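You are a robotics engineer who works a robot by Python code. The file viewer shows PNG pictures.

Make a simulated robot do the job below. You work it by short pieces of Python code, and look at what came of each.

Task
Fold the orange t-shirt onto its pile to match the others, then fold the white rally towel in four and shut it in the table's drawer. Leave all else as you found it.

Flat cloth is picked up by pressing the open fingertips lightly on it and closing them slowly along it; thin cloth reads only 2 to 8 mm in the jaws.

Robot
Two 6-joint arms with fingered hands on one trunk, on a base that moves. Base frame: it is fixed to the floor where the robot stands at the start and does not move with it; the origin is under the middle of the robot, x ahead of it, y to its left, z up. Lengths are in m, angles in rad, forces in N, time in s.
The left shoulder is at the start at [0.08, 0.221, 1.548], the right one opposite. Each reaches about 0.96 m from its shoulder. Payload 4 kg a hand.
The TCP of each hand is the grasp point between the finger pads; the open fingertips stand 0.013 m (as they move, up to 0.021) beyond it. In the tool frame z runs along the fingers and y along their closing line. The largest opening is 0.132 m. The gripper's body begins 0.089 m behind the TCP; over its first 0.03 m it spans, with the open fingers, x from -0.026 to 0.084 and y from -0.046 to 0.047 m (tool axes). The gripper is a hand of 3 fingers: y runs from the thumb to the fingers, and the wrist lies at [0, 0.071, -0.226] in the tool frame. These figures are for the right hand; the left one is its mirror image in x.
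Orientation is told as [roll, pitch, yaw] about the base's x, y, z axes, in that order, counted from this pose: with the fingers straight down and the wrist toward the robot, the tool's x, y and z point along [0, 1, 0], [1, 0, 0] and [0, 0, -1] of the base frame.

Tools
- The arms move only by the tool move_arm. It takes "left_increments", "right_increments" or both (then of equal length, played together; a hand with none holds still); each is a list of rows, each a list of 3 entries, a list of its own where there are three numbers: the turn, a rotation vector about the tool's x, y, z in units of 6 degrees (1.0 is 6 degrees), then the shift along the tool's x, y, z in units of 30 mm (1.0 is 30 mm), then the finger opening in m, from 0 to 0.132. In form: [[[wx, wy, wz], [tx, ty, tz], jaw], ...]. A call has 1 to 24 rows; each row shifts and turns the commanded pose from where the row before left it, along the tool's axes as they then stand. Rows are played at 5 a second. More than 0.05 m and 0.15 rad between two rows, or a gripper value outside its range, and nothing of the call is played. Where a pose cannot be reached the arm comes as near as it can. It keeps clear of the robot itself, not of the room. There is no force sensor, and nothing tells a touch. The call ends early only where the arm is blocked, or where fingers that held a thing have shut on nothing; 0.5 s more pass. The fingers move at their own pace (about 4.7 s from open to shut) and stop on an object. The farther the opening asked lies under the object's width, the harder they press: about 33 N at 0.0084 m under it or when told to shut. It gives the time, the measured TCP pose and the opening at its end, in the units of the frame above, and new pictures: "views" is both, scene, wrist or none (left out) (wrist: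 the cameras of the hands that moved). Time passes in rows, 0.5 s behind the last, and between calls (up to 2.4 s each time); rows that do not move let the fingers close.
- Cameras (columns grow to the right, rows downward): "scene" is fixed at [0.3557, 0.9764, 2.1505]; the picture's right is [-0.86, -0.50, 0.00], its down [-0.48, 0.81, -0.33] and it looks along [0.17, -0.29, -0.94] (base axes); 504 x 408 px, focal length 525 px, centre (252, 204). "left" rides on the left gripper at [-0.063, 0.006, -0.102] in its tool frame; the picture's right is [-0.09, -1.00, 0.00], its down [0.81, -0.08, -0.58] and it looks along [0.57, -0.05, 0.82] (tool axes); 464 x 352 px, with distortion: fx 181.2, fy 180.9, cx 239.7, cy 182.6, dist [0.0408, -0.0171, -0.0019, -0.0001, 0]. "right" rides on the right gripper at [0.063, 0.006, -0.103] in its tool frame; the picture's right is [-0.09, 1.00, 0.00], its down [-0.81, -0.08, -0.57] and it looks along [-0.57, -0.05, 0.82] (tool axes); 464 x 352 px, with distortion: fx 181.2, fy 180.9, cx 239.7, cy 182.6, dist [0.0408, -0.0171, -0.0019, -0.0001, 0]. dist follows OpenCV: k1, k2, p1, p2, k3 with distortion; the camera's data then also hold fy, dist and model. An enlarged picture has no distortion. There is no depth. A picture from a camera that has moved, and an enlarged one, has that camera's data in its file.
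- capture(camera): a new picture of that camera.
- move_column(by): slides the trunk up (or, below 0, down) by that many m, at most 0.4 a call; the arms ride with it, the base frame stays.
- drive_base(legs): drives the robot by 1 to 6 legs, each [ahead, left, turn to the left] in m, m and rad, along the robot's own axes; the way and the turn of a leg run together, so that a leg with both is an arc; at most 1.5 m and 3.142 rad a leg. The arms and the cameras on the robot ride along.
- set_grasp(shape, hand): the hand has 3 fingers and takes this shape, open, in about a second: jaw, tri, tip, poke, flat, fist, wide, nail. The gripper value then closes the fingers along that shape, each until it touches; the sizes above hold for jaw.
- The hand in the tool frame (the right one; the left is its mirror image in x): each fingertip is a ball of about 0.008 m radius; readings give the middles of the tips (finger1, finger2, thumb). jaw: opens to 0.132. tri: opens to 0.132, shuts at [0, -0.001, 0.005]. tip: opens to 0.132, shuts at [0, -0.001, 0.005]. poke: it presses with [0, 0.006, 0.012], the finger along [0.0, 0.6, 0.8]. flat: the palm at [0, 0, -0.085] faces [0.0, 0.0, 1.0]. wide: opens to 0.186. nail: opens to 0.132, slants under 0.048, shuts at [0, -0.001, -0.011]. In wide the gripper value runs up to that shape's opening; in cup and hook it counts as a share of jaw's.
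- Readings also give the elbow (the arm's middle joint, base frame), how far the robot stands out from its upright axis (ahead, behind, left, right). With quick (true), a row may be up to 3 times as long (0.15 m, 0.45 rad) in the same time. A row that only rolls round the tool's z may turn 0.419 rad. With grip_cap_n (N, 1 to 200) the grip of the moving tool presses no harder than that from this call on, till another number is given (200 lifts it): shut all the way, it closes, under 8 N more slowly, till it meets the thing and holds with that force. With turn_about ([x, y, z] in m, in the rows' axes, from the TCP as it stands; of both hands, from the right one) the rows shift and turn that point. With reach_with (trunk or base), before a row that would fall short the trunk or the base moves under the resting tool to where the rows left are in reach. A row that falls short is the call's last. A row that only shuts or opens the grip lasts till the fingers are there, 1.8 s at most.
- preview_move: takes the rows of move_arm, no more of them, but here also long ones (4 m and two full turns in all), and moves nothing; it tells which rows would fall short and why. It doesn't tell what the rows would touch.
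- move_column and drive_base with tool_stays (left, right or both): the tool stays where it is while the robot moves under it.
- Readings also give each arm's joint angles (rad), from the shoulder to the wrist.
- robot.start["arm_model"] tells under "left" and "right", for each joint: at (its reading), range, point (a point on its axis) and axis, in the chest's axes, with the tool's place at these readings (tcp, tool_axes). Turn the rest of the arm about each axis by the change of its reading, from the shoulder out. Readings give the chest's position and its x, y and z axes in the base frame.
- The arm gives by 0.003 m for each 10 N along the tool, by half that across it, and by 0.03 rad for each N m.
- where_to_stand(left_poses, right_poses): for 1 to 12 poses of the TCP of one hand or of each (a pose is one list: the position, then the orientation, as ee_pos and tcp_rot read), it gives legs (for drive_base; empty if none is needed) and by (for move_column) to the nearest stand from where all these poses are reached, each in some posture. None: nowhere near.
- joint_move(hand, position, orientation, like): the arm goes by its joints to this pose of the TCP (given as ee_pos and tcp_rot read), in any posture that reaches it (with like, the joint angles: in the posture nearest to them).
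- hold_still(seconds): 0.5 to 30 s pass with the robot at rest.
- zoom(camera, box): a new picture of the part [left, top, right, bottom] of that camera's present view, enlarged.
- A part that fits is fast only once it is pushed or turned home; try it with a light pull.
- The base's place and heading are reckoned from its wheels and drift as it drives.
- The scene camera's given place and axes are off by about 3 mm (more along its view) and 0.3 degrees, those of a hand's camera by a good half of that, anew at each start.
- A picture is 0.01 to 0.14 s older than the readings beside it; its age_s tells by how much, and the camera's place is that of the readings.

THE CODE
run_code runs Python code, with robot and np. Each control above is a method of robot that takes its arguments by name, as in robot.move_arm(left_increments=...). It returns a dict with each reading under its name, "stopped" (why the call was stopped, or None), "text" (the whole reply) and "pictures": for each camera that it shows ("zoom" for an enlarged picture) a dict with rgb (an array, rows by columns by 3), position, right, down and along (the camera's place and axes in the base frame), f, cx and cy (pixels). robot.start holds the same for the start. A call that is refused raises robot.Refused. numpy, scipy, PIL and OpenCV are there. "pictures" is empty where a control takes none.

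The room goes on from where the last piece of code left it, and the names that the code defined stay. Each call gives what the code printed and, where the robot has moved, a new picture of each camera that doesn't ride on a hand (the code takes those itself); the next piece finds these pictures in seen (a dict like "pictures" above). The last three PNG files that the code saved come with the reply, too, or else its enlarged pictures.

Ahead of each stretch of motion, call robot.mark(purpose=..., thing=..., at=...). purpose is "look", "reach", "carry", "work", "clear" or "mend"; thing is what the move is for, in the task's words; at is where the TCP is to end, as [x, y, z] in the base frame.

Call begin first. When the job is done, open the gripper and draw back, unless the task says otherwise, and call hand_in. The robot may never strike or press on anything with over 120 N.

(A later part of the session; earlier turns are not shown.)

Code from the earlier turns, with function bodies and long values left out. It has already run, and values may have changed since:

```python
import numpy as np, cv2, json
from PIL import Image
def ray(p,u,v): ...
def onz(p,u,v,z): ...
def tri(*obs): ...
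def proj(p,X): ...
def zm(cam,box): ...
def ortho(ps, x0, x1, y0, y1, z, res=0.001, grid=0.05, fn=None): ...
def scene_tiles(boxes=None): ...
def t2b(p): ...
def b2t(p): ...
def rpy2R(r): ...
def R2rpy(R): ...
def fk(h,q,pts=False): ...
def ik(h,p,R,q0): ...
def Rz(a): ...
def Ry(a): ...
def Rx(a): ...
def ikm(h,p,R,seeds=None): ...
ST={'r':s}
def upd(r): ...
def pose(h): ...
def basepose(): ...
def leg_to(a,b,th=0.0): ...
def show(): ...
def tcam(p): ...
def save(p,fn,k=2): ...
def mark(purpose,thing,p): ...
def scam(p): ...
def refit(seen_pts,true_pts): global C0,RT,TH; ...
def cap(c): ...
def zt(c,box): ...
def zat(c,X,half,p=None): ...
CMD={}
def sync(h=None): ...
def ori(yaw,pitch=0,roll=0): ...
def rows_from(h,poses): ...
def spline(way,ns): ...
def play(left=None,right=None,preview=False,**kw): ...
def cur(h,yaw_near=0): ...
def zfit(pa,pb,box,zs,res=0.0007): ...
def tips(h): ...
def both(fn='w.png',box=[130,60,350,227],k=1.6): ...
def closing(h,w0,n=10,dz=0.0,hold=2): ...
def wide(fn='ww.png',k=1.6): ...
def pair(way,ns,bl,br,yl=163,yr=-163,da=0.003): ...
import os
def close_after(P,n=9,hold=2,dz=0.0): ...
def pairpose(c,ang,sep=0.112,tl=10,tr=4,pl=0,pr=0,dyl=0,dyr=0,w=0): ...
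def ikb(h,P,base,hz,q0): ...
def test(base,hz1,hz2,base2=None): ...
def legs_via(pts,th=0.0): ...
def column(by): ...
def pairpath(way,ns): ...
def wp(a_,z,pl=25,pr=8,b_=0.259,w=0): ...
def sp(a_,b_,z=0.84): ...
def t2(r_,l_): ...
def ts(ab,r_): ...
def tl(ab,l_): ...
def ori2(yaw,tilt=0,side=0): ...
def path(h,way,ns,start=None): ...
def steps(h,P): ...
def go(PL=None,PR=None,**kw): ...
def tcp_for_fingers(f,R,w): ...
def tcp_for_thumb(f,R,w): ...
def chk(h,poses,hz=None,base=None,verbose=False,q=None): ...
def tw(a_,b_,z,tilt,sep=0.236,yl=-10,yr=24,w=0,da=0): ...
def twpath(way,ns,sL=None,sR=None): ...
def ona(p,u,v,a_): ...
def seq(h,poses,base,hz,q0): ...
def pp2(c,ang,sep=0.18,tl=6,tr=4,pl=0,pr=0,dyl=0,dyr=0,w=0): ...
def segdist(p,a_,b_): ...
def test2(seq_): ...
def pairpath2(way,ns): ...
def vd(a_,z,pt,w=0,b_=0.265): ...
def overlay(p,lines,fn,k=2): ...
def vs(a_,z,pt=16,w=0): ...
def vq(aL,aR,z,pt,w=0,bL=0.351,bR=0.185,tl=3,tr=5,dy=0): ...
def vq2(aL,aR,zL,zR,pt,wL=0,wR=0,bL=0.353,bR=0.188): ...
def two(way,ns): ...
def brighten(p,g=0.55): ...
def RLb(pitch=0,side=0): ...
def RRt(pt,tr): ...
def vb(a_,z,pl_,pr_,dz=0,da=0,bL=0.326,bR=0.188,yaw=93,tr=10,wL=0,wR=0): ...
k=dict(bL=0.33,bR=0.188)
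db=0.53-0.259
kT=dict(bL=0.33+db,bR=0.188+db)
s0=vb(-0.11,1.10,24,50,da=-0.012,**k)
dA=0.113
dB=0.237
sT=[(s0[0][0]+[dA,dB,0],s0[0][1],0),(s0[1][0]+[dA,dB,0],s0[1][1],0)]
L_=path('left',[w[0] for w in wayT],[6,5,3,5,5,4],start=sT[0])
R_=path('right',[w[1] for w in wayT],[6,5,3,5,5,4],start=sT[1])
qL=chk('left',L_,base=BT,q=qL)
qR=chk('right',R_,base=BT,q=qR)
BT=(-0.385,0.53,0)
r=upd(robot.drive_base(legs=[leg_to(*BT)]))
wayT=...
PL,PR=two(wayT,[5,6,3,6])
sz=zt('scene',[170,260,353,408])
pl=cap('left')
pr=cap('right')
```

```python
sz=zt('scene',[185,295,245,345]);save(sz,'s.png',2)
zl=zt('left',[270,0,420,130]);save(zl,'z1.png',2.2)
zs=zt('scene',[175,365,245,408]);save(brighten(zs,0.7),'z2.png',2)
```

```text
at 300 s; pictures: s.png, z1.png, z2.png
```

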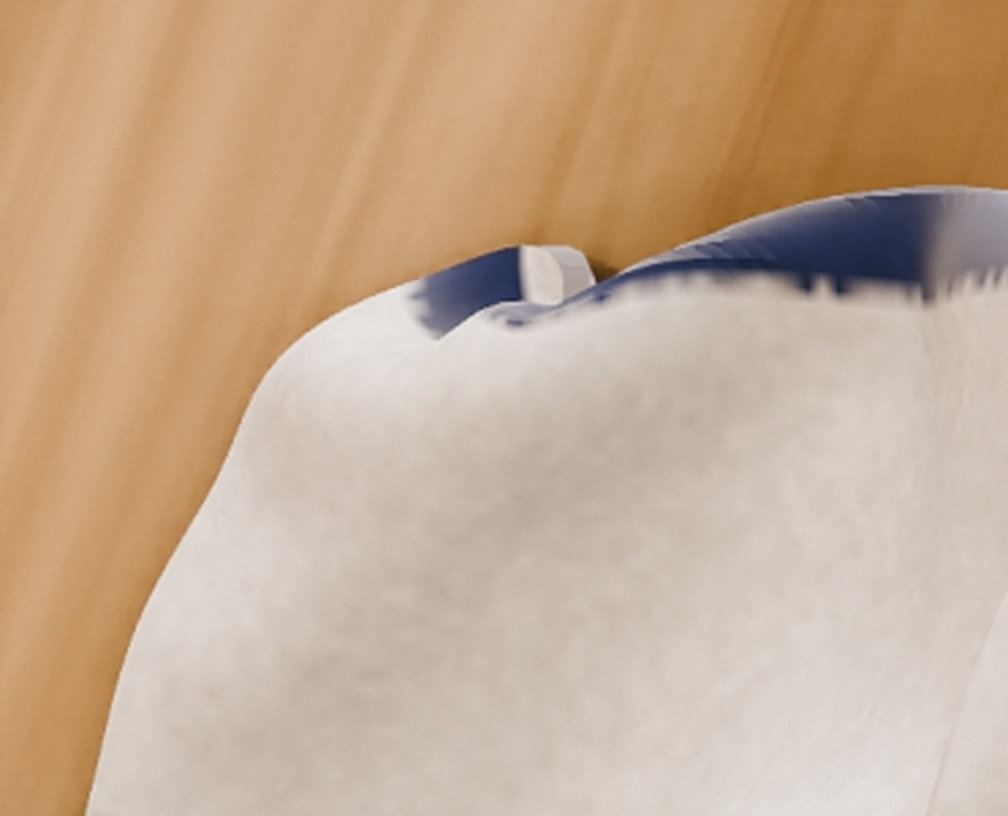

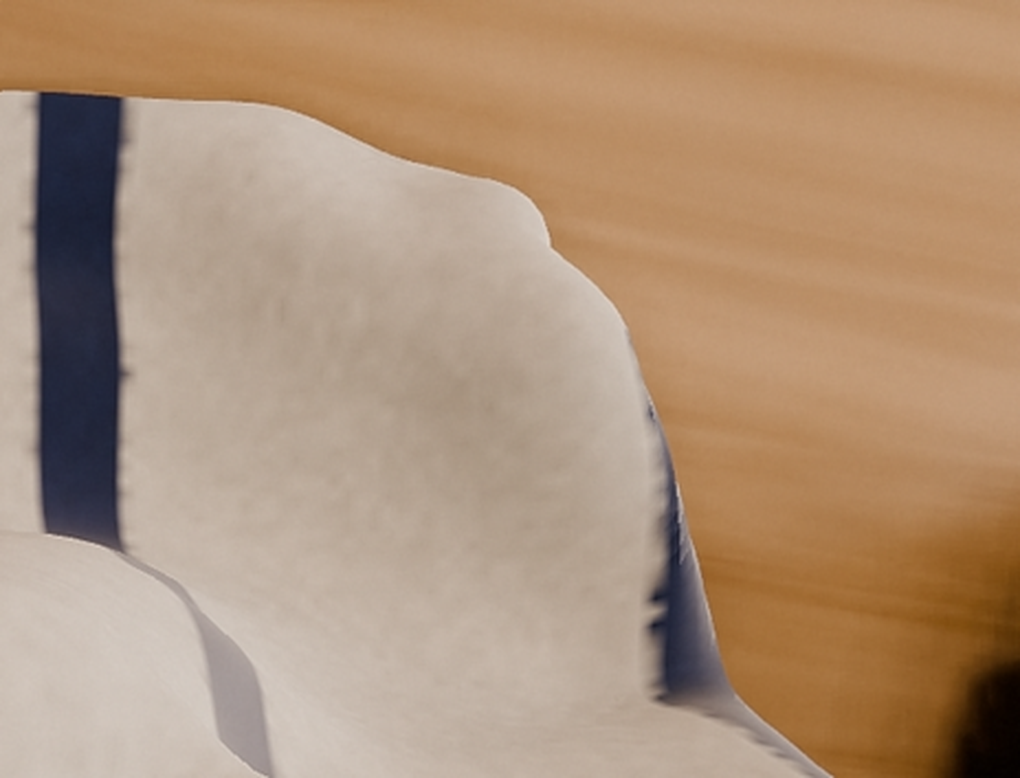

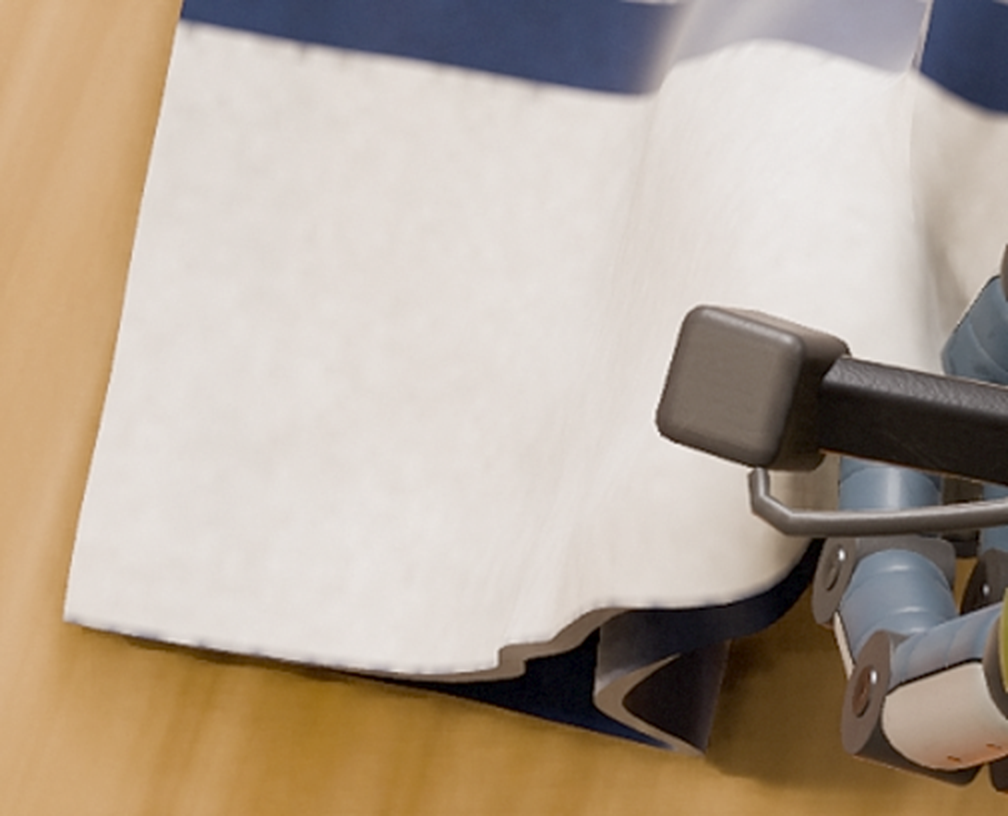

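```python
PL,PR=two([vb(0.13,0.925,12,27,da=-0.015,**kT),vb(0.075,0.875,5,18,da=-0.018,**kT)],[4,4])
chk('left',PL);chk('right',PR)
go(PL,PR)
sz=zt('scene',[190,260,373,408]);save(brighten(sz,0.8),'s.png',2)
pl=cap('left');pr=cap('right')
save(np.hstack([brighten(pl,0.7),pr['rgb']]),'z3.png',1.6)
```

```text
left hz None max err 0.0000 min margin 0.71 last q [-0.213 -0.071  0.     1.571  0.687 -1.283  1.674]
right hz None max err 0.0000 min margin 0.16 last q [-0.295  0.056  0.     1.458  0.25  -1.846  0.24 ]
left at [0.056 0.6   0.875] err mm [-0.555 -1.458  0.1  ] rot err deg [ 0.095 -0.101  0.021] w 0.0132
right at [0.074 0.459 0.875] err mm [-0.689 -0.171 -0.1  ] rot err deg [ 0.189 -0.106 -0.035] w 0.0106
t 302.2 chest 1.5371 ["left joints allow a turn about the tool's z of: [1.396, -1.047]", "right joints allow a turn about the tool's z of: [2.618, -3.142]"]
at 302 s; pictures: scene, s.png, z3.png
```

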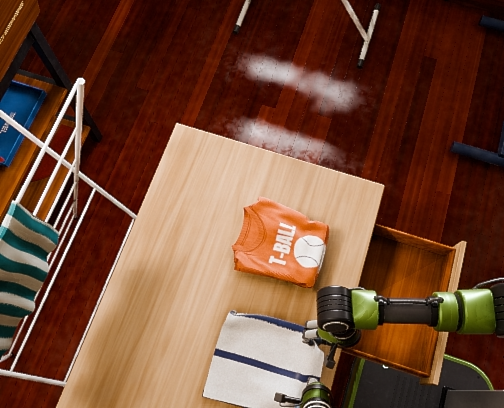

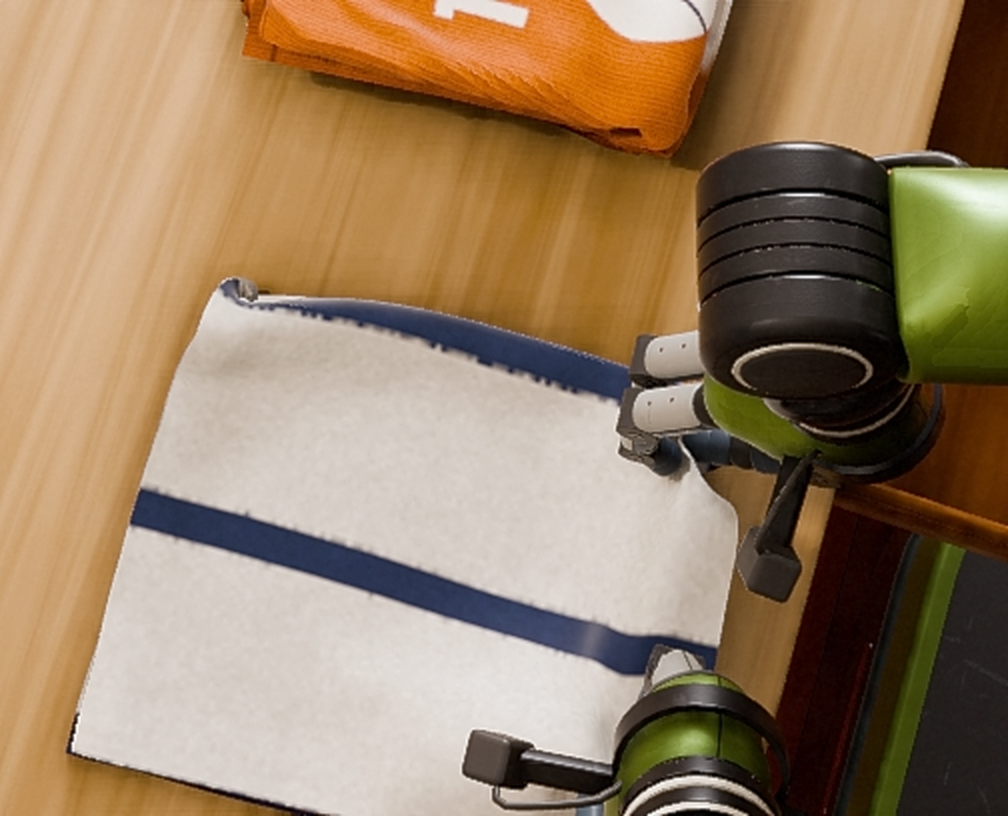

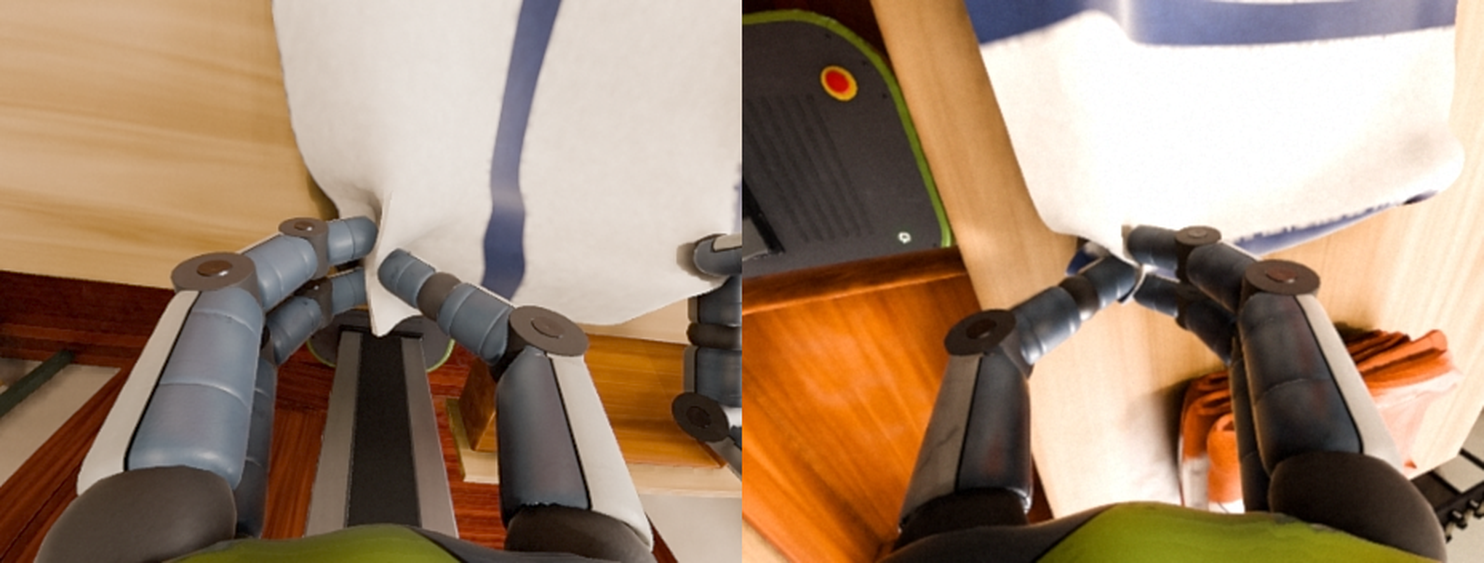

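```python
sz=zt('scene',[218,300,262,335]);save(sz,'z1.png',2)
e=vb(0.068,0.843,2,12,da=-0.02,**kT)
PL,PR=two([e],[4])
pL=e[0][0];RL=ori(93,0,0)
PL+=path('left',[(pL+[0,0.008,-0.005],RL,0.022),(pL+[0,0.018,-0.005],RL,0.04),(pL+[0.02,0.022,0.04],ori(85,-2,0),0.05)],[3,4,4],start=[pL,e[0][1],0.01])
pR=e[1][0]
PR+=path('right',[(pR,e[1][1],0),(pR+[0,0,0.002],e[1][1],0),(pR+[0.0,0,0.012],e[1][1],0.03),(pR+[0.02,0,0.04],RRt(8,7),0.04)],[3,3,3,2],start=[pR,e[1][1],0])
chk('left',PL);chk('right',PR)
go(PL,PR)
sz=zt('scene',[190,260,373,408]);save(brighten(sz,0.8),'s.png',2)
pl=cap('left');pr=cap('right')
save(np.hstack([brighten(pl,0.7),pr['rgb']]),'z3.png',1.6)
```

```text
left hz None max err 0.0000 min margin 0.53 last q [-0.139  0.003  0.     1.519  0.697 -1.477  1.555]
right hz None max err 0.0000 min margin 0.01 last q [-0.285  0.209  0.     1.284  0.267 -2.001  0.285]
left at [0.067 0.621 0.883] err mm [-0.803 -1.524  0.3  ] rot err deg [0.016 0.216 0.1  ] w 0.05
right at [0.087 0.458 0.883] err mm [-0.851 -0.593  0.1  ] rot err deg [0.217 0.093 0.048] w 0.0402
t 305.8 chest 1.537 ["left joints allow a turn about the tool's z of: [1.047, -1.222]", "right joints allow a turn about the tool's z of: [2.618, 0.0]"]
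at 306 s; pictures: scene, z1.png, s.png, z3.png
```

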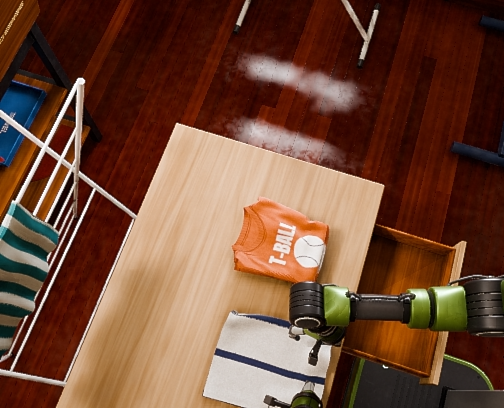

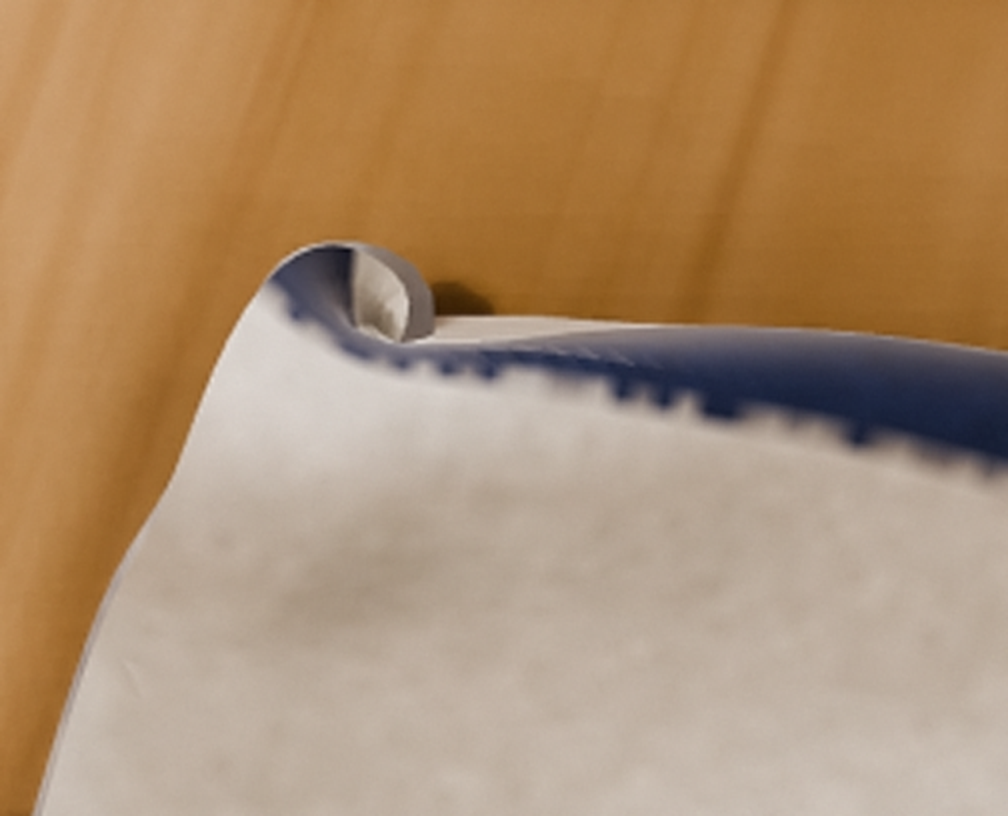

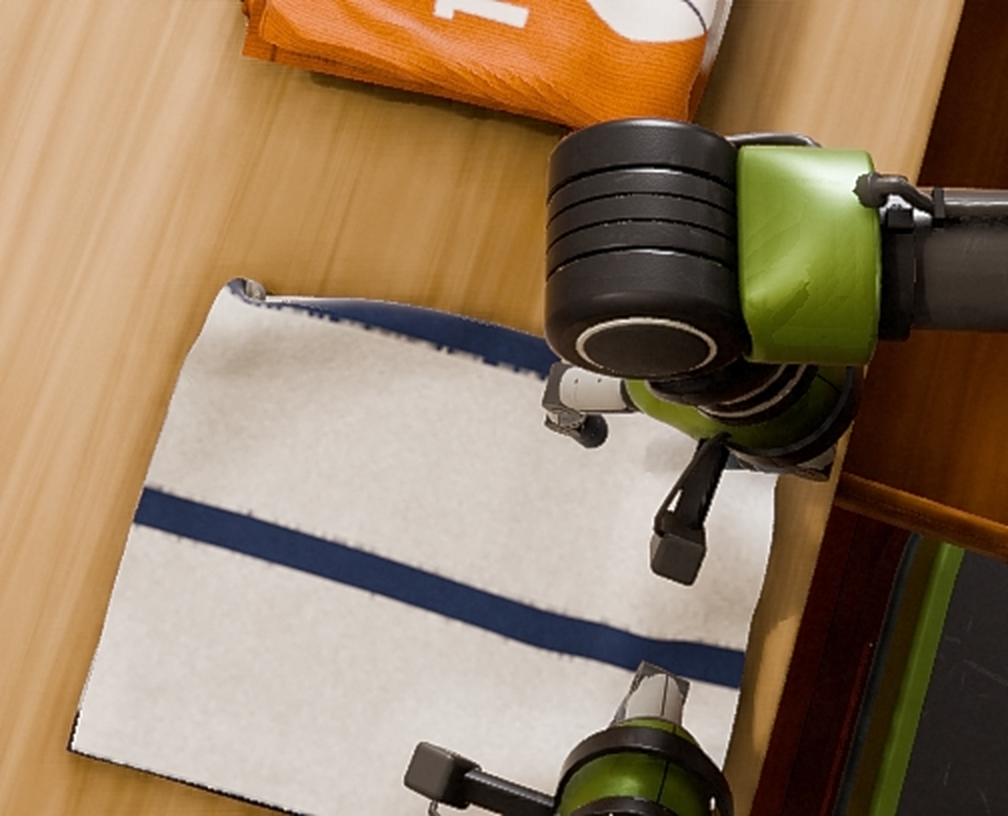

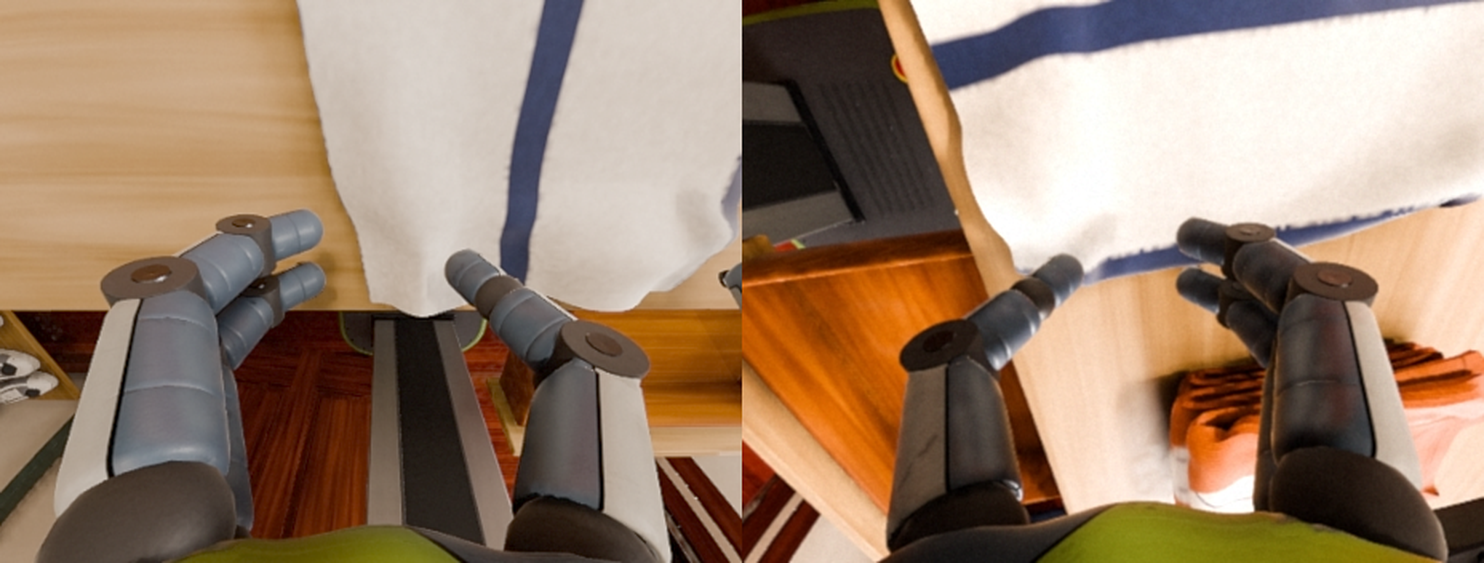

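```python
ortho([pl,sz],-0.02,0.34,0.40,0.72,0.828,fn='o1.png',res=0.0005,grid=0.02)
ortho([pr,pl],-0.02,0.34,0.40,0.72,0.828,fn='o2.png',res=0.0005,grid=0.02)
Image.fromarray(np.hstack([np.array(Image.open('o1.png')),np.array(Image.open('o2.png'))])).save('o4.png');os.remove('o1.png');os.remove('o2.png')
zl=zt('left',[180,80,420,220]);save(zl,'z1.png',2.2)
zr=zt('right',[110,60,270,210]);save(zr,'z2.png',2.2)
```

```text
at 306 s; pictures: o4.png, z1.png, z2.png
```

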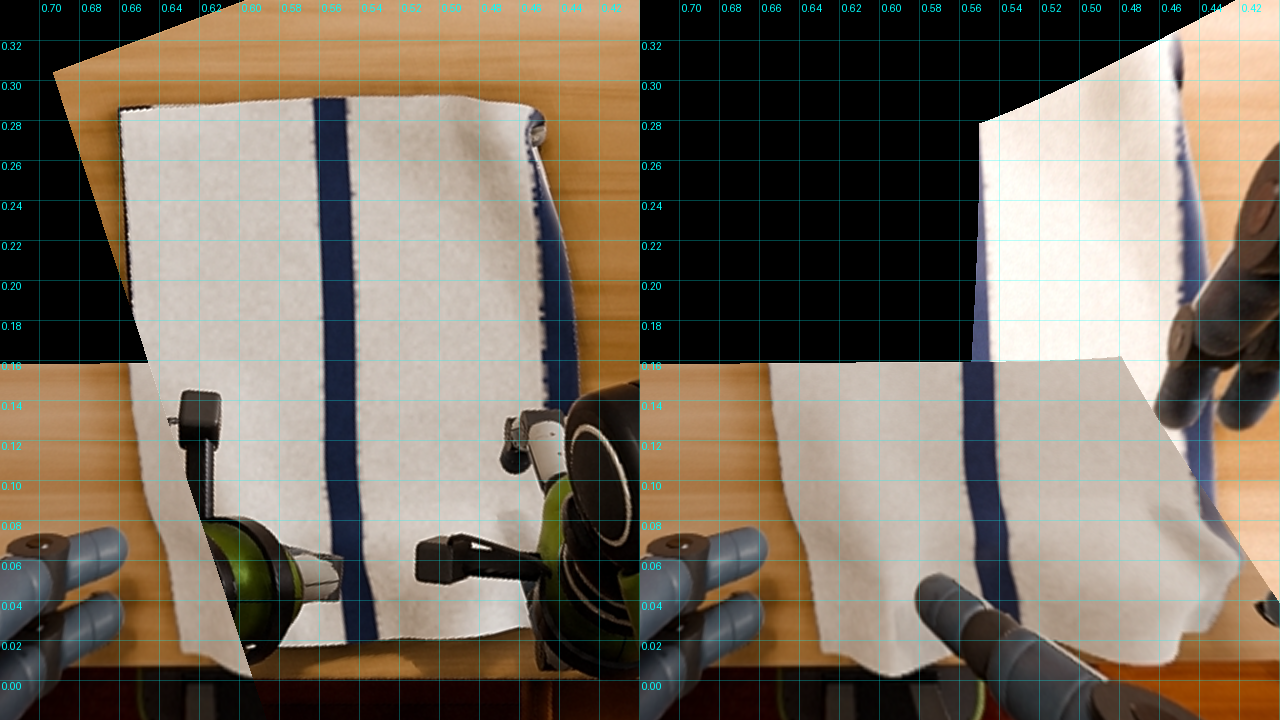

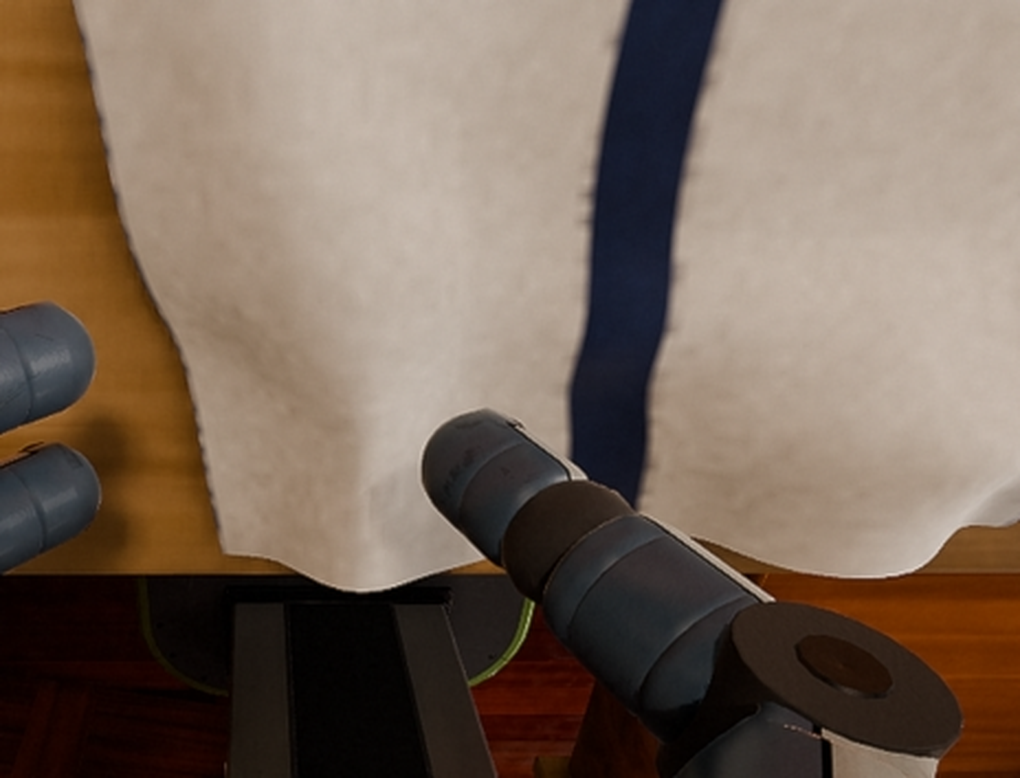

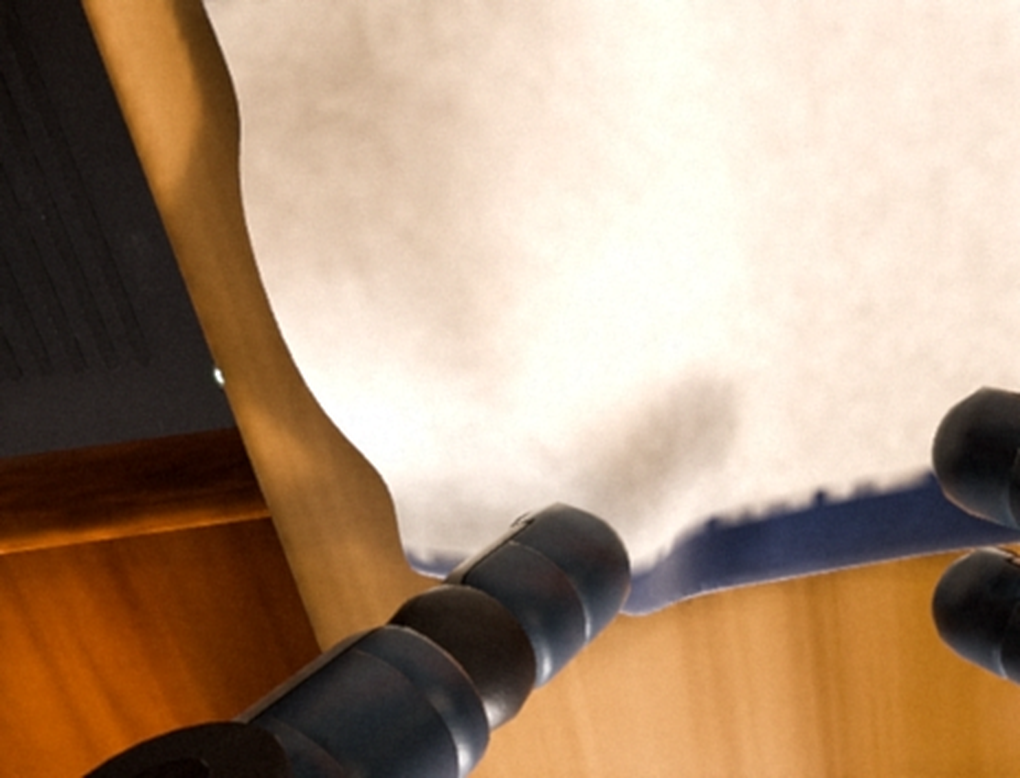

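```python
def vt(a_,z,pt,w=0,b_=0.542,tl=8,tr=4,ang=-88.5):return [a_,b_,z,ang,0.171,tl,tr,pt,pt,0,0,w]
def hp(v):return pp2(v[:3],*v[3:])
AP=0.130
h1=hp(vt(AP-0.002,0.868,8,0.065));h2=hp(vt(AP,0.8365,3,0.065))
PL=path('left',[(np.array([0.10,0.632,0.892]),ori(42,-12,-5),0.06),h1[0]],[7,7])
PR=path('right',[(np.array([0.11,0.457,0.885]),RRt(12,6),0.055),h1[1]],[7,7])
print(steps('left',PL),h2[0][0],h2[1][0])
qL=chk('left',PL);qR=chk('right',PR);chk('left',[h2[0]],q=qL);chk('right',[h2[1]],q=qR)
mark('reach','white rally towel',h2[1][0])
go(PL,PR)
sz=zt('scene',[190,260,373,408]);save(brighten(sz,0.8),'s.png',2)
pl=cap('left');pr=cap('right')
save(np.hstack([brighten(pl,0.7),pr['rgb']]),'z3.png',1.6)
print(tips('left'),tips('right'))
```

```text
[0.109 0.007] [0.128 0.627 0.837] [0.132 0.457 0.837]
left hz None max err 0.0000 min margin 0.06 last q [-0.181  0.303  0.     1.106  0.23  -1.937  0.169]
right hz None max err 0.0000 min margin 0.01 last q [-0.28   0.356  0.     1.034  0.2   -1.918  0.246]
left hz None max err 0.0000 min margin 0.16 last q [-0.172  0.432  0.     0.797  0.233 -1.848  0.133]
right hz None max err 0.0000 min margin 0.20 last q [-0.269  0.503  0.     0.685  0.206 -1.807  0.204]
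left at [0.125 0.626 0.868] err mm [-0.88  -1.659 -0.2  ] rot err deg [0.203 0.099 0.036] w 0.064
right at [0.13  0.455 0.868] err mm [ 0.161 -1.104 -0.4  ] rot err deg [ 0.012 -0.078 -0.335] w 0.064
t 309.2 chest 1.537 ["left joints allow a turn about the tool's z of: [3.142, -2.793]", "right joints allow a turn about the tool's z of: [2.793, -3.316]"]
[[0.165 0.614 0.87 ]
 [0.166 0.638 0.867]
 [0.085 0.624 0.858]] [[0.171 0.469 0.869]
 [0.171 0.444 0.867]
 [0.09  0.455 0.857]]
at 309 s; pictures: scene, s.png, z3.png
```

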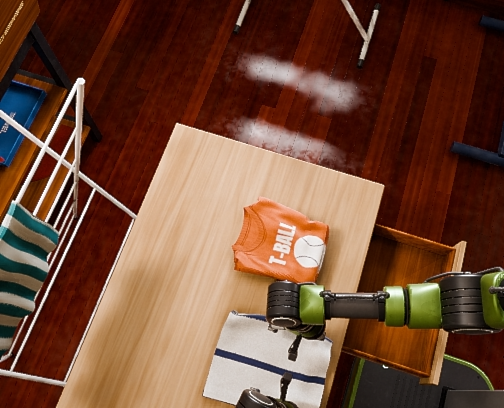

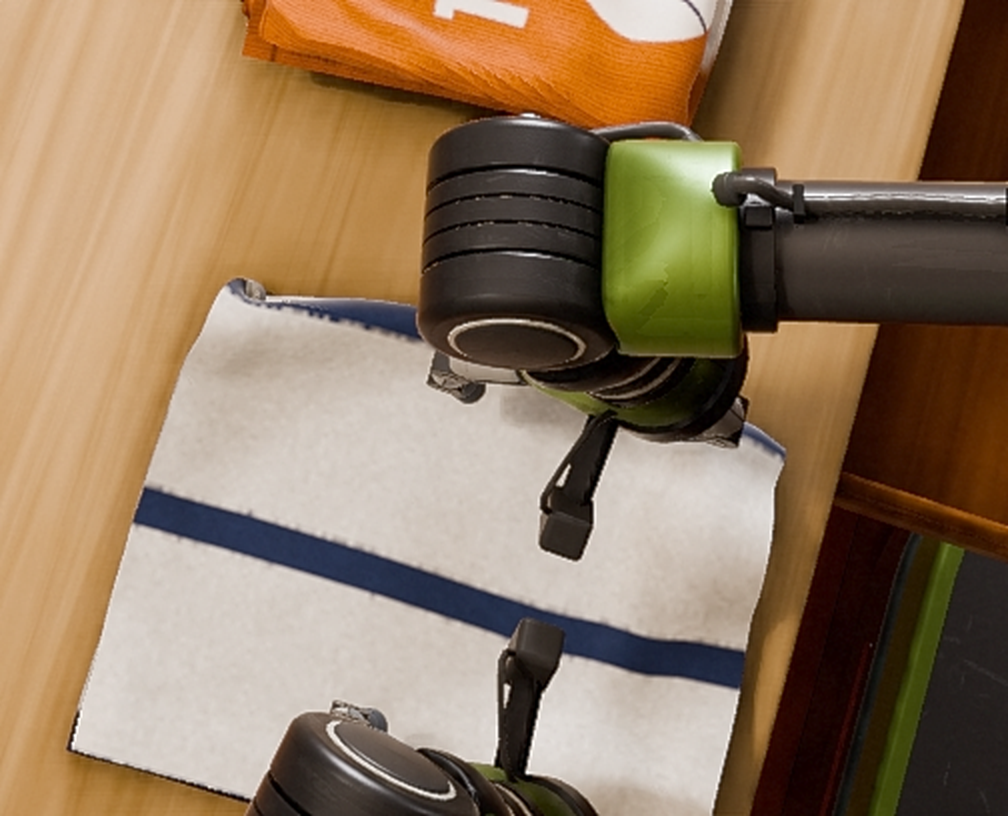

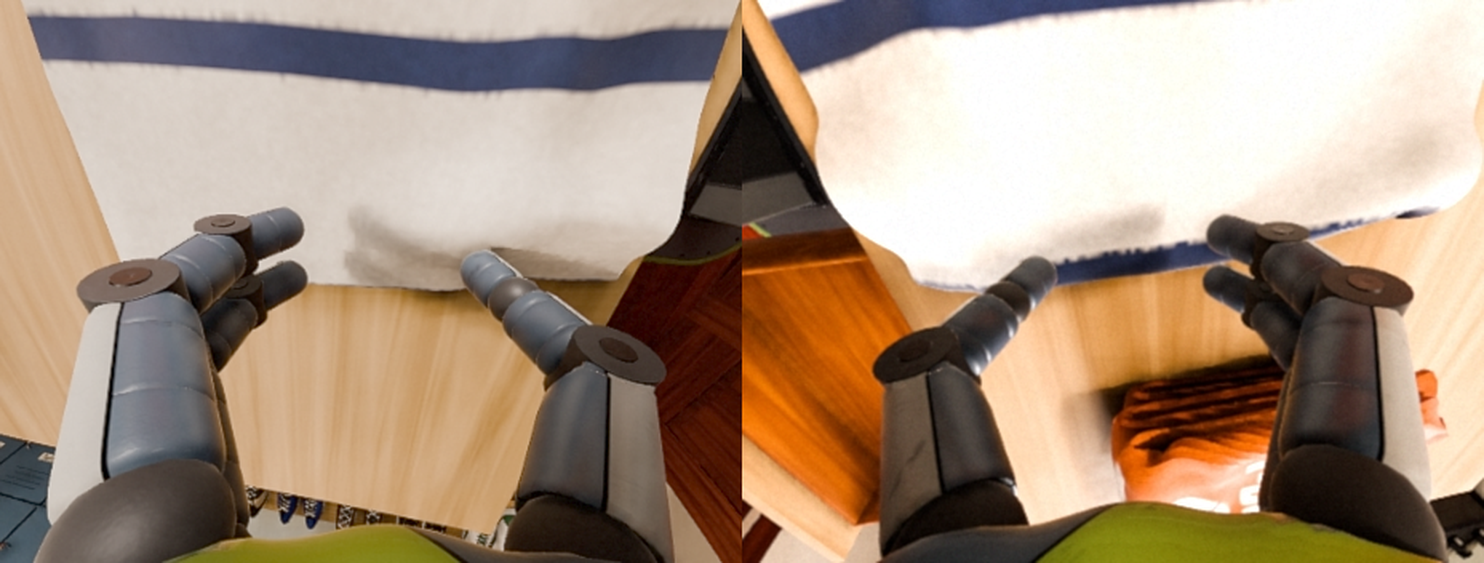

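```python
z=0.827
print('L far',[onz(pl,u/1.6,v/1.6,z) for u,v in [(28,15),(42,60),(118,250)]])
print('L near',[onz(pl,u/1.6,v/1.6,z) for u,v in [(712,30),(700,100),(617,279)]])
print('L side',[onz(pl,u/1.6,v/1.6,z) for u,v in [(310,284),(455,291),(540,282)]])
print('R near',[onz(pr,u/1.6-464,v/1.6,z) for u,v in [(768,20),(818,120),(913,282)]],'far',[onz(pr,u/1.6-464,v/1.6,z) for u,v in [(1472,100)]])
print('R side',[onz(pr,u/1.6-464,v/1.6,z) for u,v in [(1060,283),(1200,264)]])
print('scene near',[onz(sz,u/2,v/2,z) for u,v in [(785,458),(745,655),(715,810)]],'far',[onz(sz,u/2,v/2,z) for u,v in [(75,750),(140,490),(185,360)]])
```

```text
L far [array([0.302, 0.546, 0.827]), array([0.3  , 0.564, 0.827]), array([0.29 , 0.656, 0.827])]
L near [array([0.022, 0.528, 0.827]), array([0.014, 0.55 , 0.827]), array([0.01 , 0.626, 0.827])]
L side [array([0.171, 0.658, 0.827]), array([0.087, 0.647, 0.827]), array([0.045, 0.634, 0.827])]
R near [array([0.019, 0.548, 0.827]), array([0.02 , 0.517, 0.827]), array([0.024, 0.445, 0.827])] far [array([0.311, 0.505, 0.827])]
R side [array([0.097, 0.434, 0.827]), array([0.179, 0.435, 0.827])]
scene near [array([0.025, 0.447, 0.827]), array([0.02 , 0.532, 0.827]), array([0.015, 0.597, 0.827])] far [array([0.283, 0.66 , 0.827]), array([0.292, 0.549, 0.827]), array([0.292, 0.49 , 0.827])]
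at 309 s; pictures: none, as the robot has not moved
```

```python
h2=hp(vt(0.129,0.8365,3,0.065,b_=0.543))
PL=path('left',[h2[0]],[4]);PR=path('right',[h2[1]],[4])
mark('work','white rally towel',h2[1][0])
go(close_after(PL,n=13,hold=2,dz=-0.002),close_after(PR,n=13,hold=2,dz=-0.002))
print(tips('left'),tips('right'),ST['r']['left_fingertips'],ST['r']['right_fingertips'])
sz=zt('scene',[190,260,373,408]);save(brighten(sz,0.8),'s.png',2)
pl=cap('left');pr=cap('right')
save(np.hstack([brighten(pl,0.7),pr['rgb']]),'z3.png',1.6)
```

```text
left at [0.128 0.626 0.837] err mm [ 0.947 -1.982  2.7  ] rot err deg [-0.011 -0.381  0.006] w 0.0178
right at [0.133 0.457 0.837] err mm [ 1.511 -0.392  2.1  ] rot err deg [ 0.081 -0.493  0.012] w 0.0154
t 317.6 chest 1.5371 ["left joints allow a turn about the tool's z of: [3.142, -2.793]", "right joints allow a turn about the tool's z of: [2.793, -3.316]"]
[[0.14  0.614 0.837]
 [0.139 0.639 0.834]
 [0.119 0.626 0.836]] [[0.144 0.47  0.836]
 [0.145 0.445 0.834]
 [0.124 0.458 0.836]] [[-0.0122, 0.0119, 0.0027], [0.0122, 0.0112, 0.0025], [0.0, -0.0091, 0.0005]] [[0.012, 0.0119, 0.0025], [-0.0124, 0.0117, 0.0025], [0.0009, -0.0085, 0.0]]
at 318 s; pictures: scene, s.png, z3.png
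```

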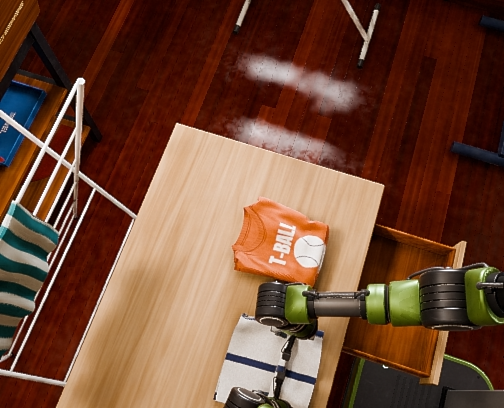

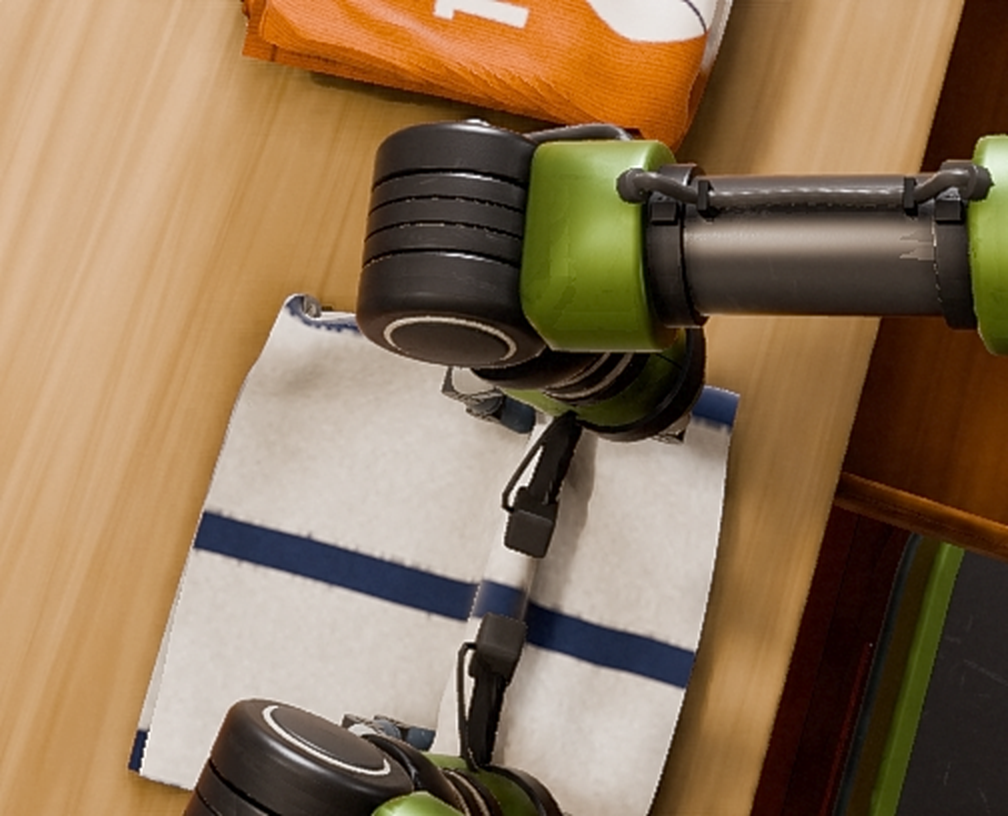

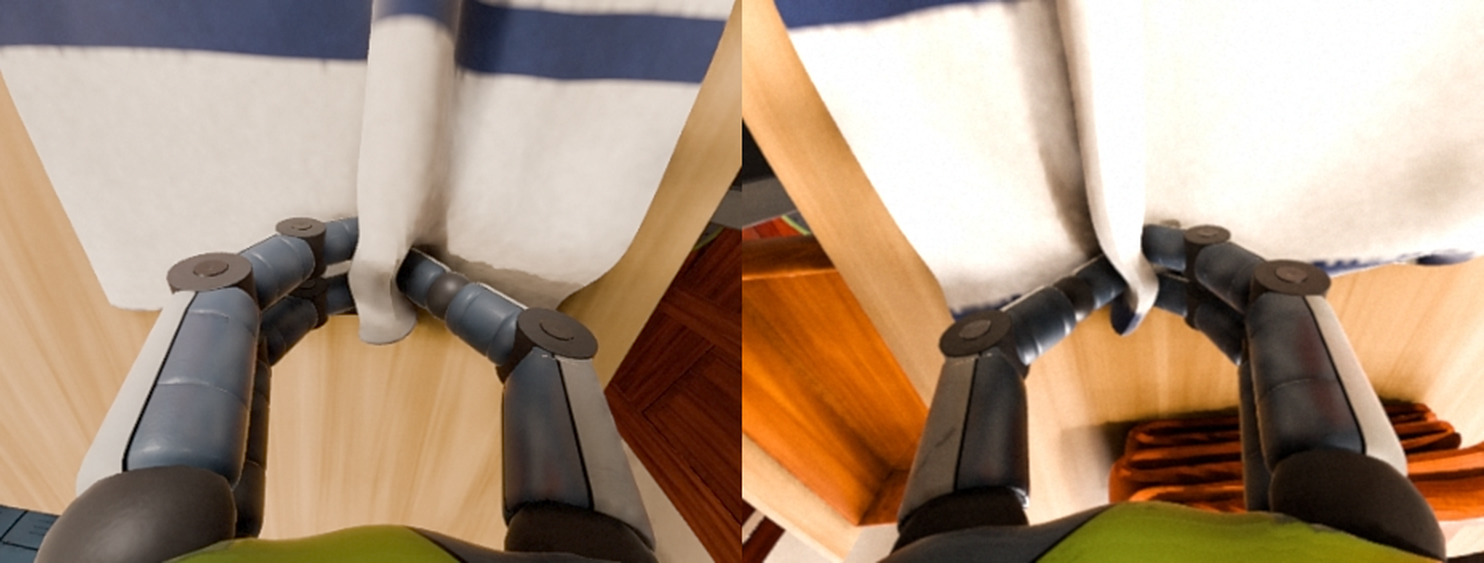

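```python
PL,PR=pairpath2([vt(0.129,0.8345,3,0,0.543),vt(0.118,0.90,16,0,0.54),vt(0.07,0.98,32,0,0.53,ang=-90),vt(-0.02,0.99,36,0,0.51,ang=-90)],[4,5,5])
chk('left',PL);chk('right',PR)
mark('carry','white rally towel',[-0.16,0.18,0.99])
go(PL,PR)
r=upd(robot.drive_base(legs=[leg_to(-0.525,0.28,0)]));show()
sync();CMD['left'][2]=CMD['right'][2]=0
zs2=zt('scene',[360,230,480,360]);save(brighten(zs2,0.7),'z2.png',2)
pl=cap('left');pr=cap('right')
save(np.hstack([brighten(pl,0.7),pr['rgb']]),'z3.png',1.6)
```

```text
left hz None max err 0.0000 min margin 0.05 last q [-0.504 -0.362  0.     2.155  0.135 -1.807  0.445]
right hz None max err 0.0000 min margin 0.05 last q [-0.46  -0.383  0.     2.175  0.082 -1.833  0.44 ]
left at [-0.021  0.594  0.99 ] err mm [-0.82  -1.486  0.1  ] rot err deg [-0.018  0.19   0.177] w 0.0166
right at [-0.02   0.424  0.989] err mm [-0.474 -0.593 -0.8  ] rot err deg [ 0.148  0.018 -0.104] w 0.0142
t 321.7 chest 1.537 ["left joints allow a turn about the tool's z of: [3.665, -2.269]", "right joints allow a turn about the tool's z of: [2.269, -3.491]"]
left [-0.161  0.35   0.991] [ -7.792 -35.924  -0.326] w 0.0166 q [-0.52  -0.365  0.     2.162  0.133 -1.81   0.459]
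right [-0.16   0.18   0.989] [  4.297 -35.982  -0.326] w 0.0142 q [-0.457 -0.393  0.     2.18   0.086 -1.826  0.44 ]
base [-0.523  0.282  0.008] chest z 1.5371 t 324.2 stopped None
at 324 s; pictures: scene, z2.png, z3.png
```

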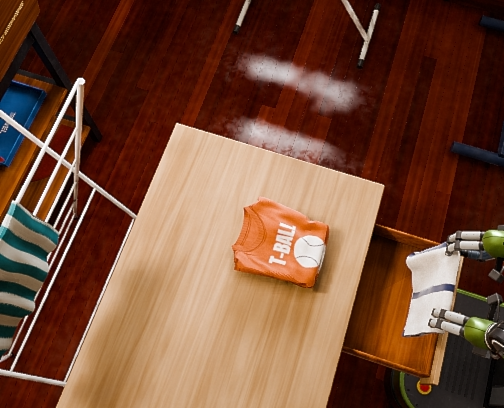

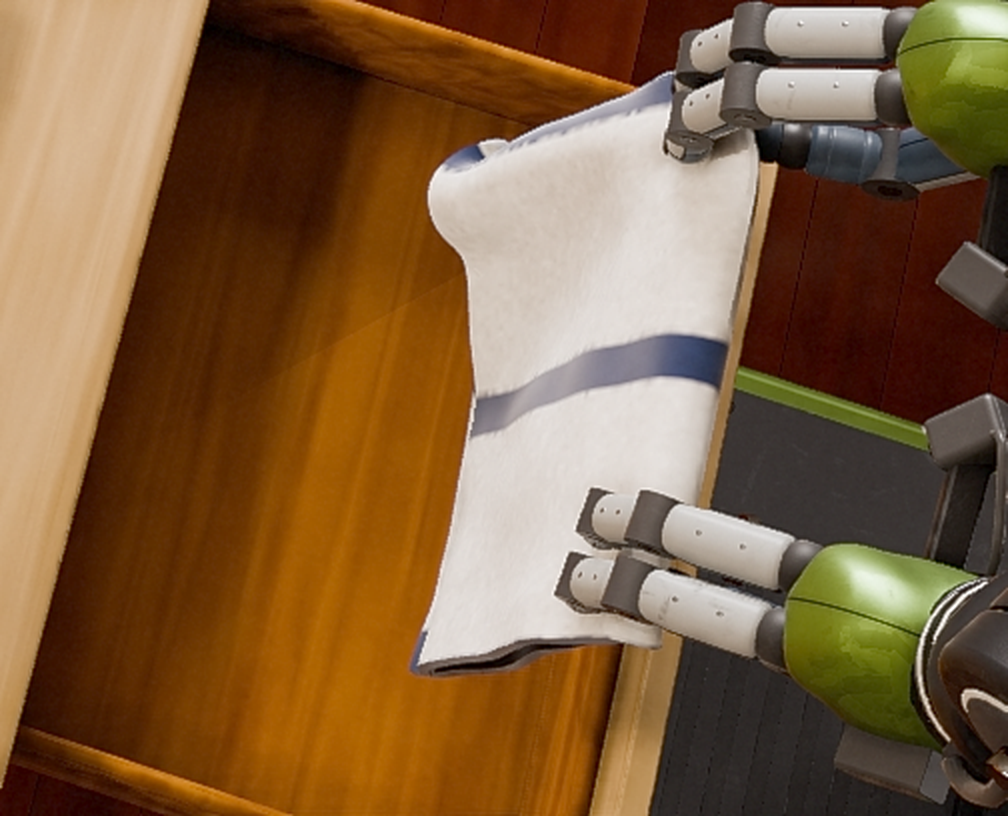

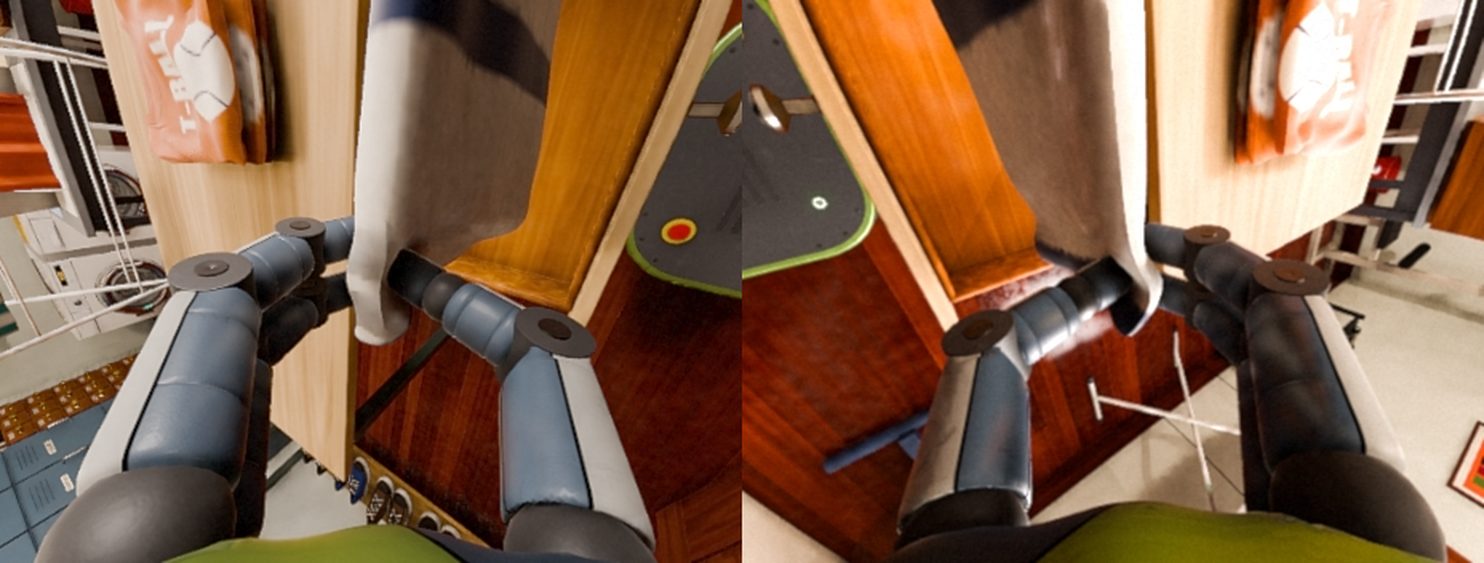

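```python
c=(CMD['left'][0]+CMD['right'][0])/2
V0=[c[0],c[1],c[2],-90,0.171,8,4,36,36,0,0,0]
mark('carry','white rally towel',[-0.041,0.18,0.726])
PL,PR=pairpath2([V0,vd(-0.188,0.905,20),vd(-0.206,0.848,7),vd(-0.19,0.826,4),vd(-0.135,0.803,2)],[5,4,3,5])
chk('left',PL);chk('right',PR)
go(PL,PR)
zs2=zt('scene',[350,230,470,360]);save(brighten(zs2,0.7),'z2.png',2)
pl=cap('left');pr=cap('right')
save(np.hstack([brighten(pl,0.7),brighten(pr,0.9)]),'z3.png',1.6)
```

```text
left hz None max err 0.0000 min margin 0.08 last q [-0.307  0.121  0.     1.132  0.306 -1.862  0.247]
right hz None max err 0.0000 min margin 0.04 last q [-0.268  0.102  0.     1.163  0.23  -1.896  0.249]
left at [-0.134  0.351  0.803] err mm [ 0.692  0.31  -0.1  ] rot err deg [-0.021 -0.005  0.017] w 0.0148
right at [-0.134  0.181  0.803] err mm [ 1.113  1.083 -0.2  ] rot err deg [ 0.011 -0.005  0.018] w 0.014
t 328.7 chest 1.5371 ["left joints allow a turn about the tool's z of: [3.316, -2.618]", "right joints allow a turn about the tool's z of: [2.618, -3.316]"]
at 329 s; pictures: scene, z2.png, z3.png
```

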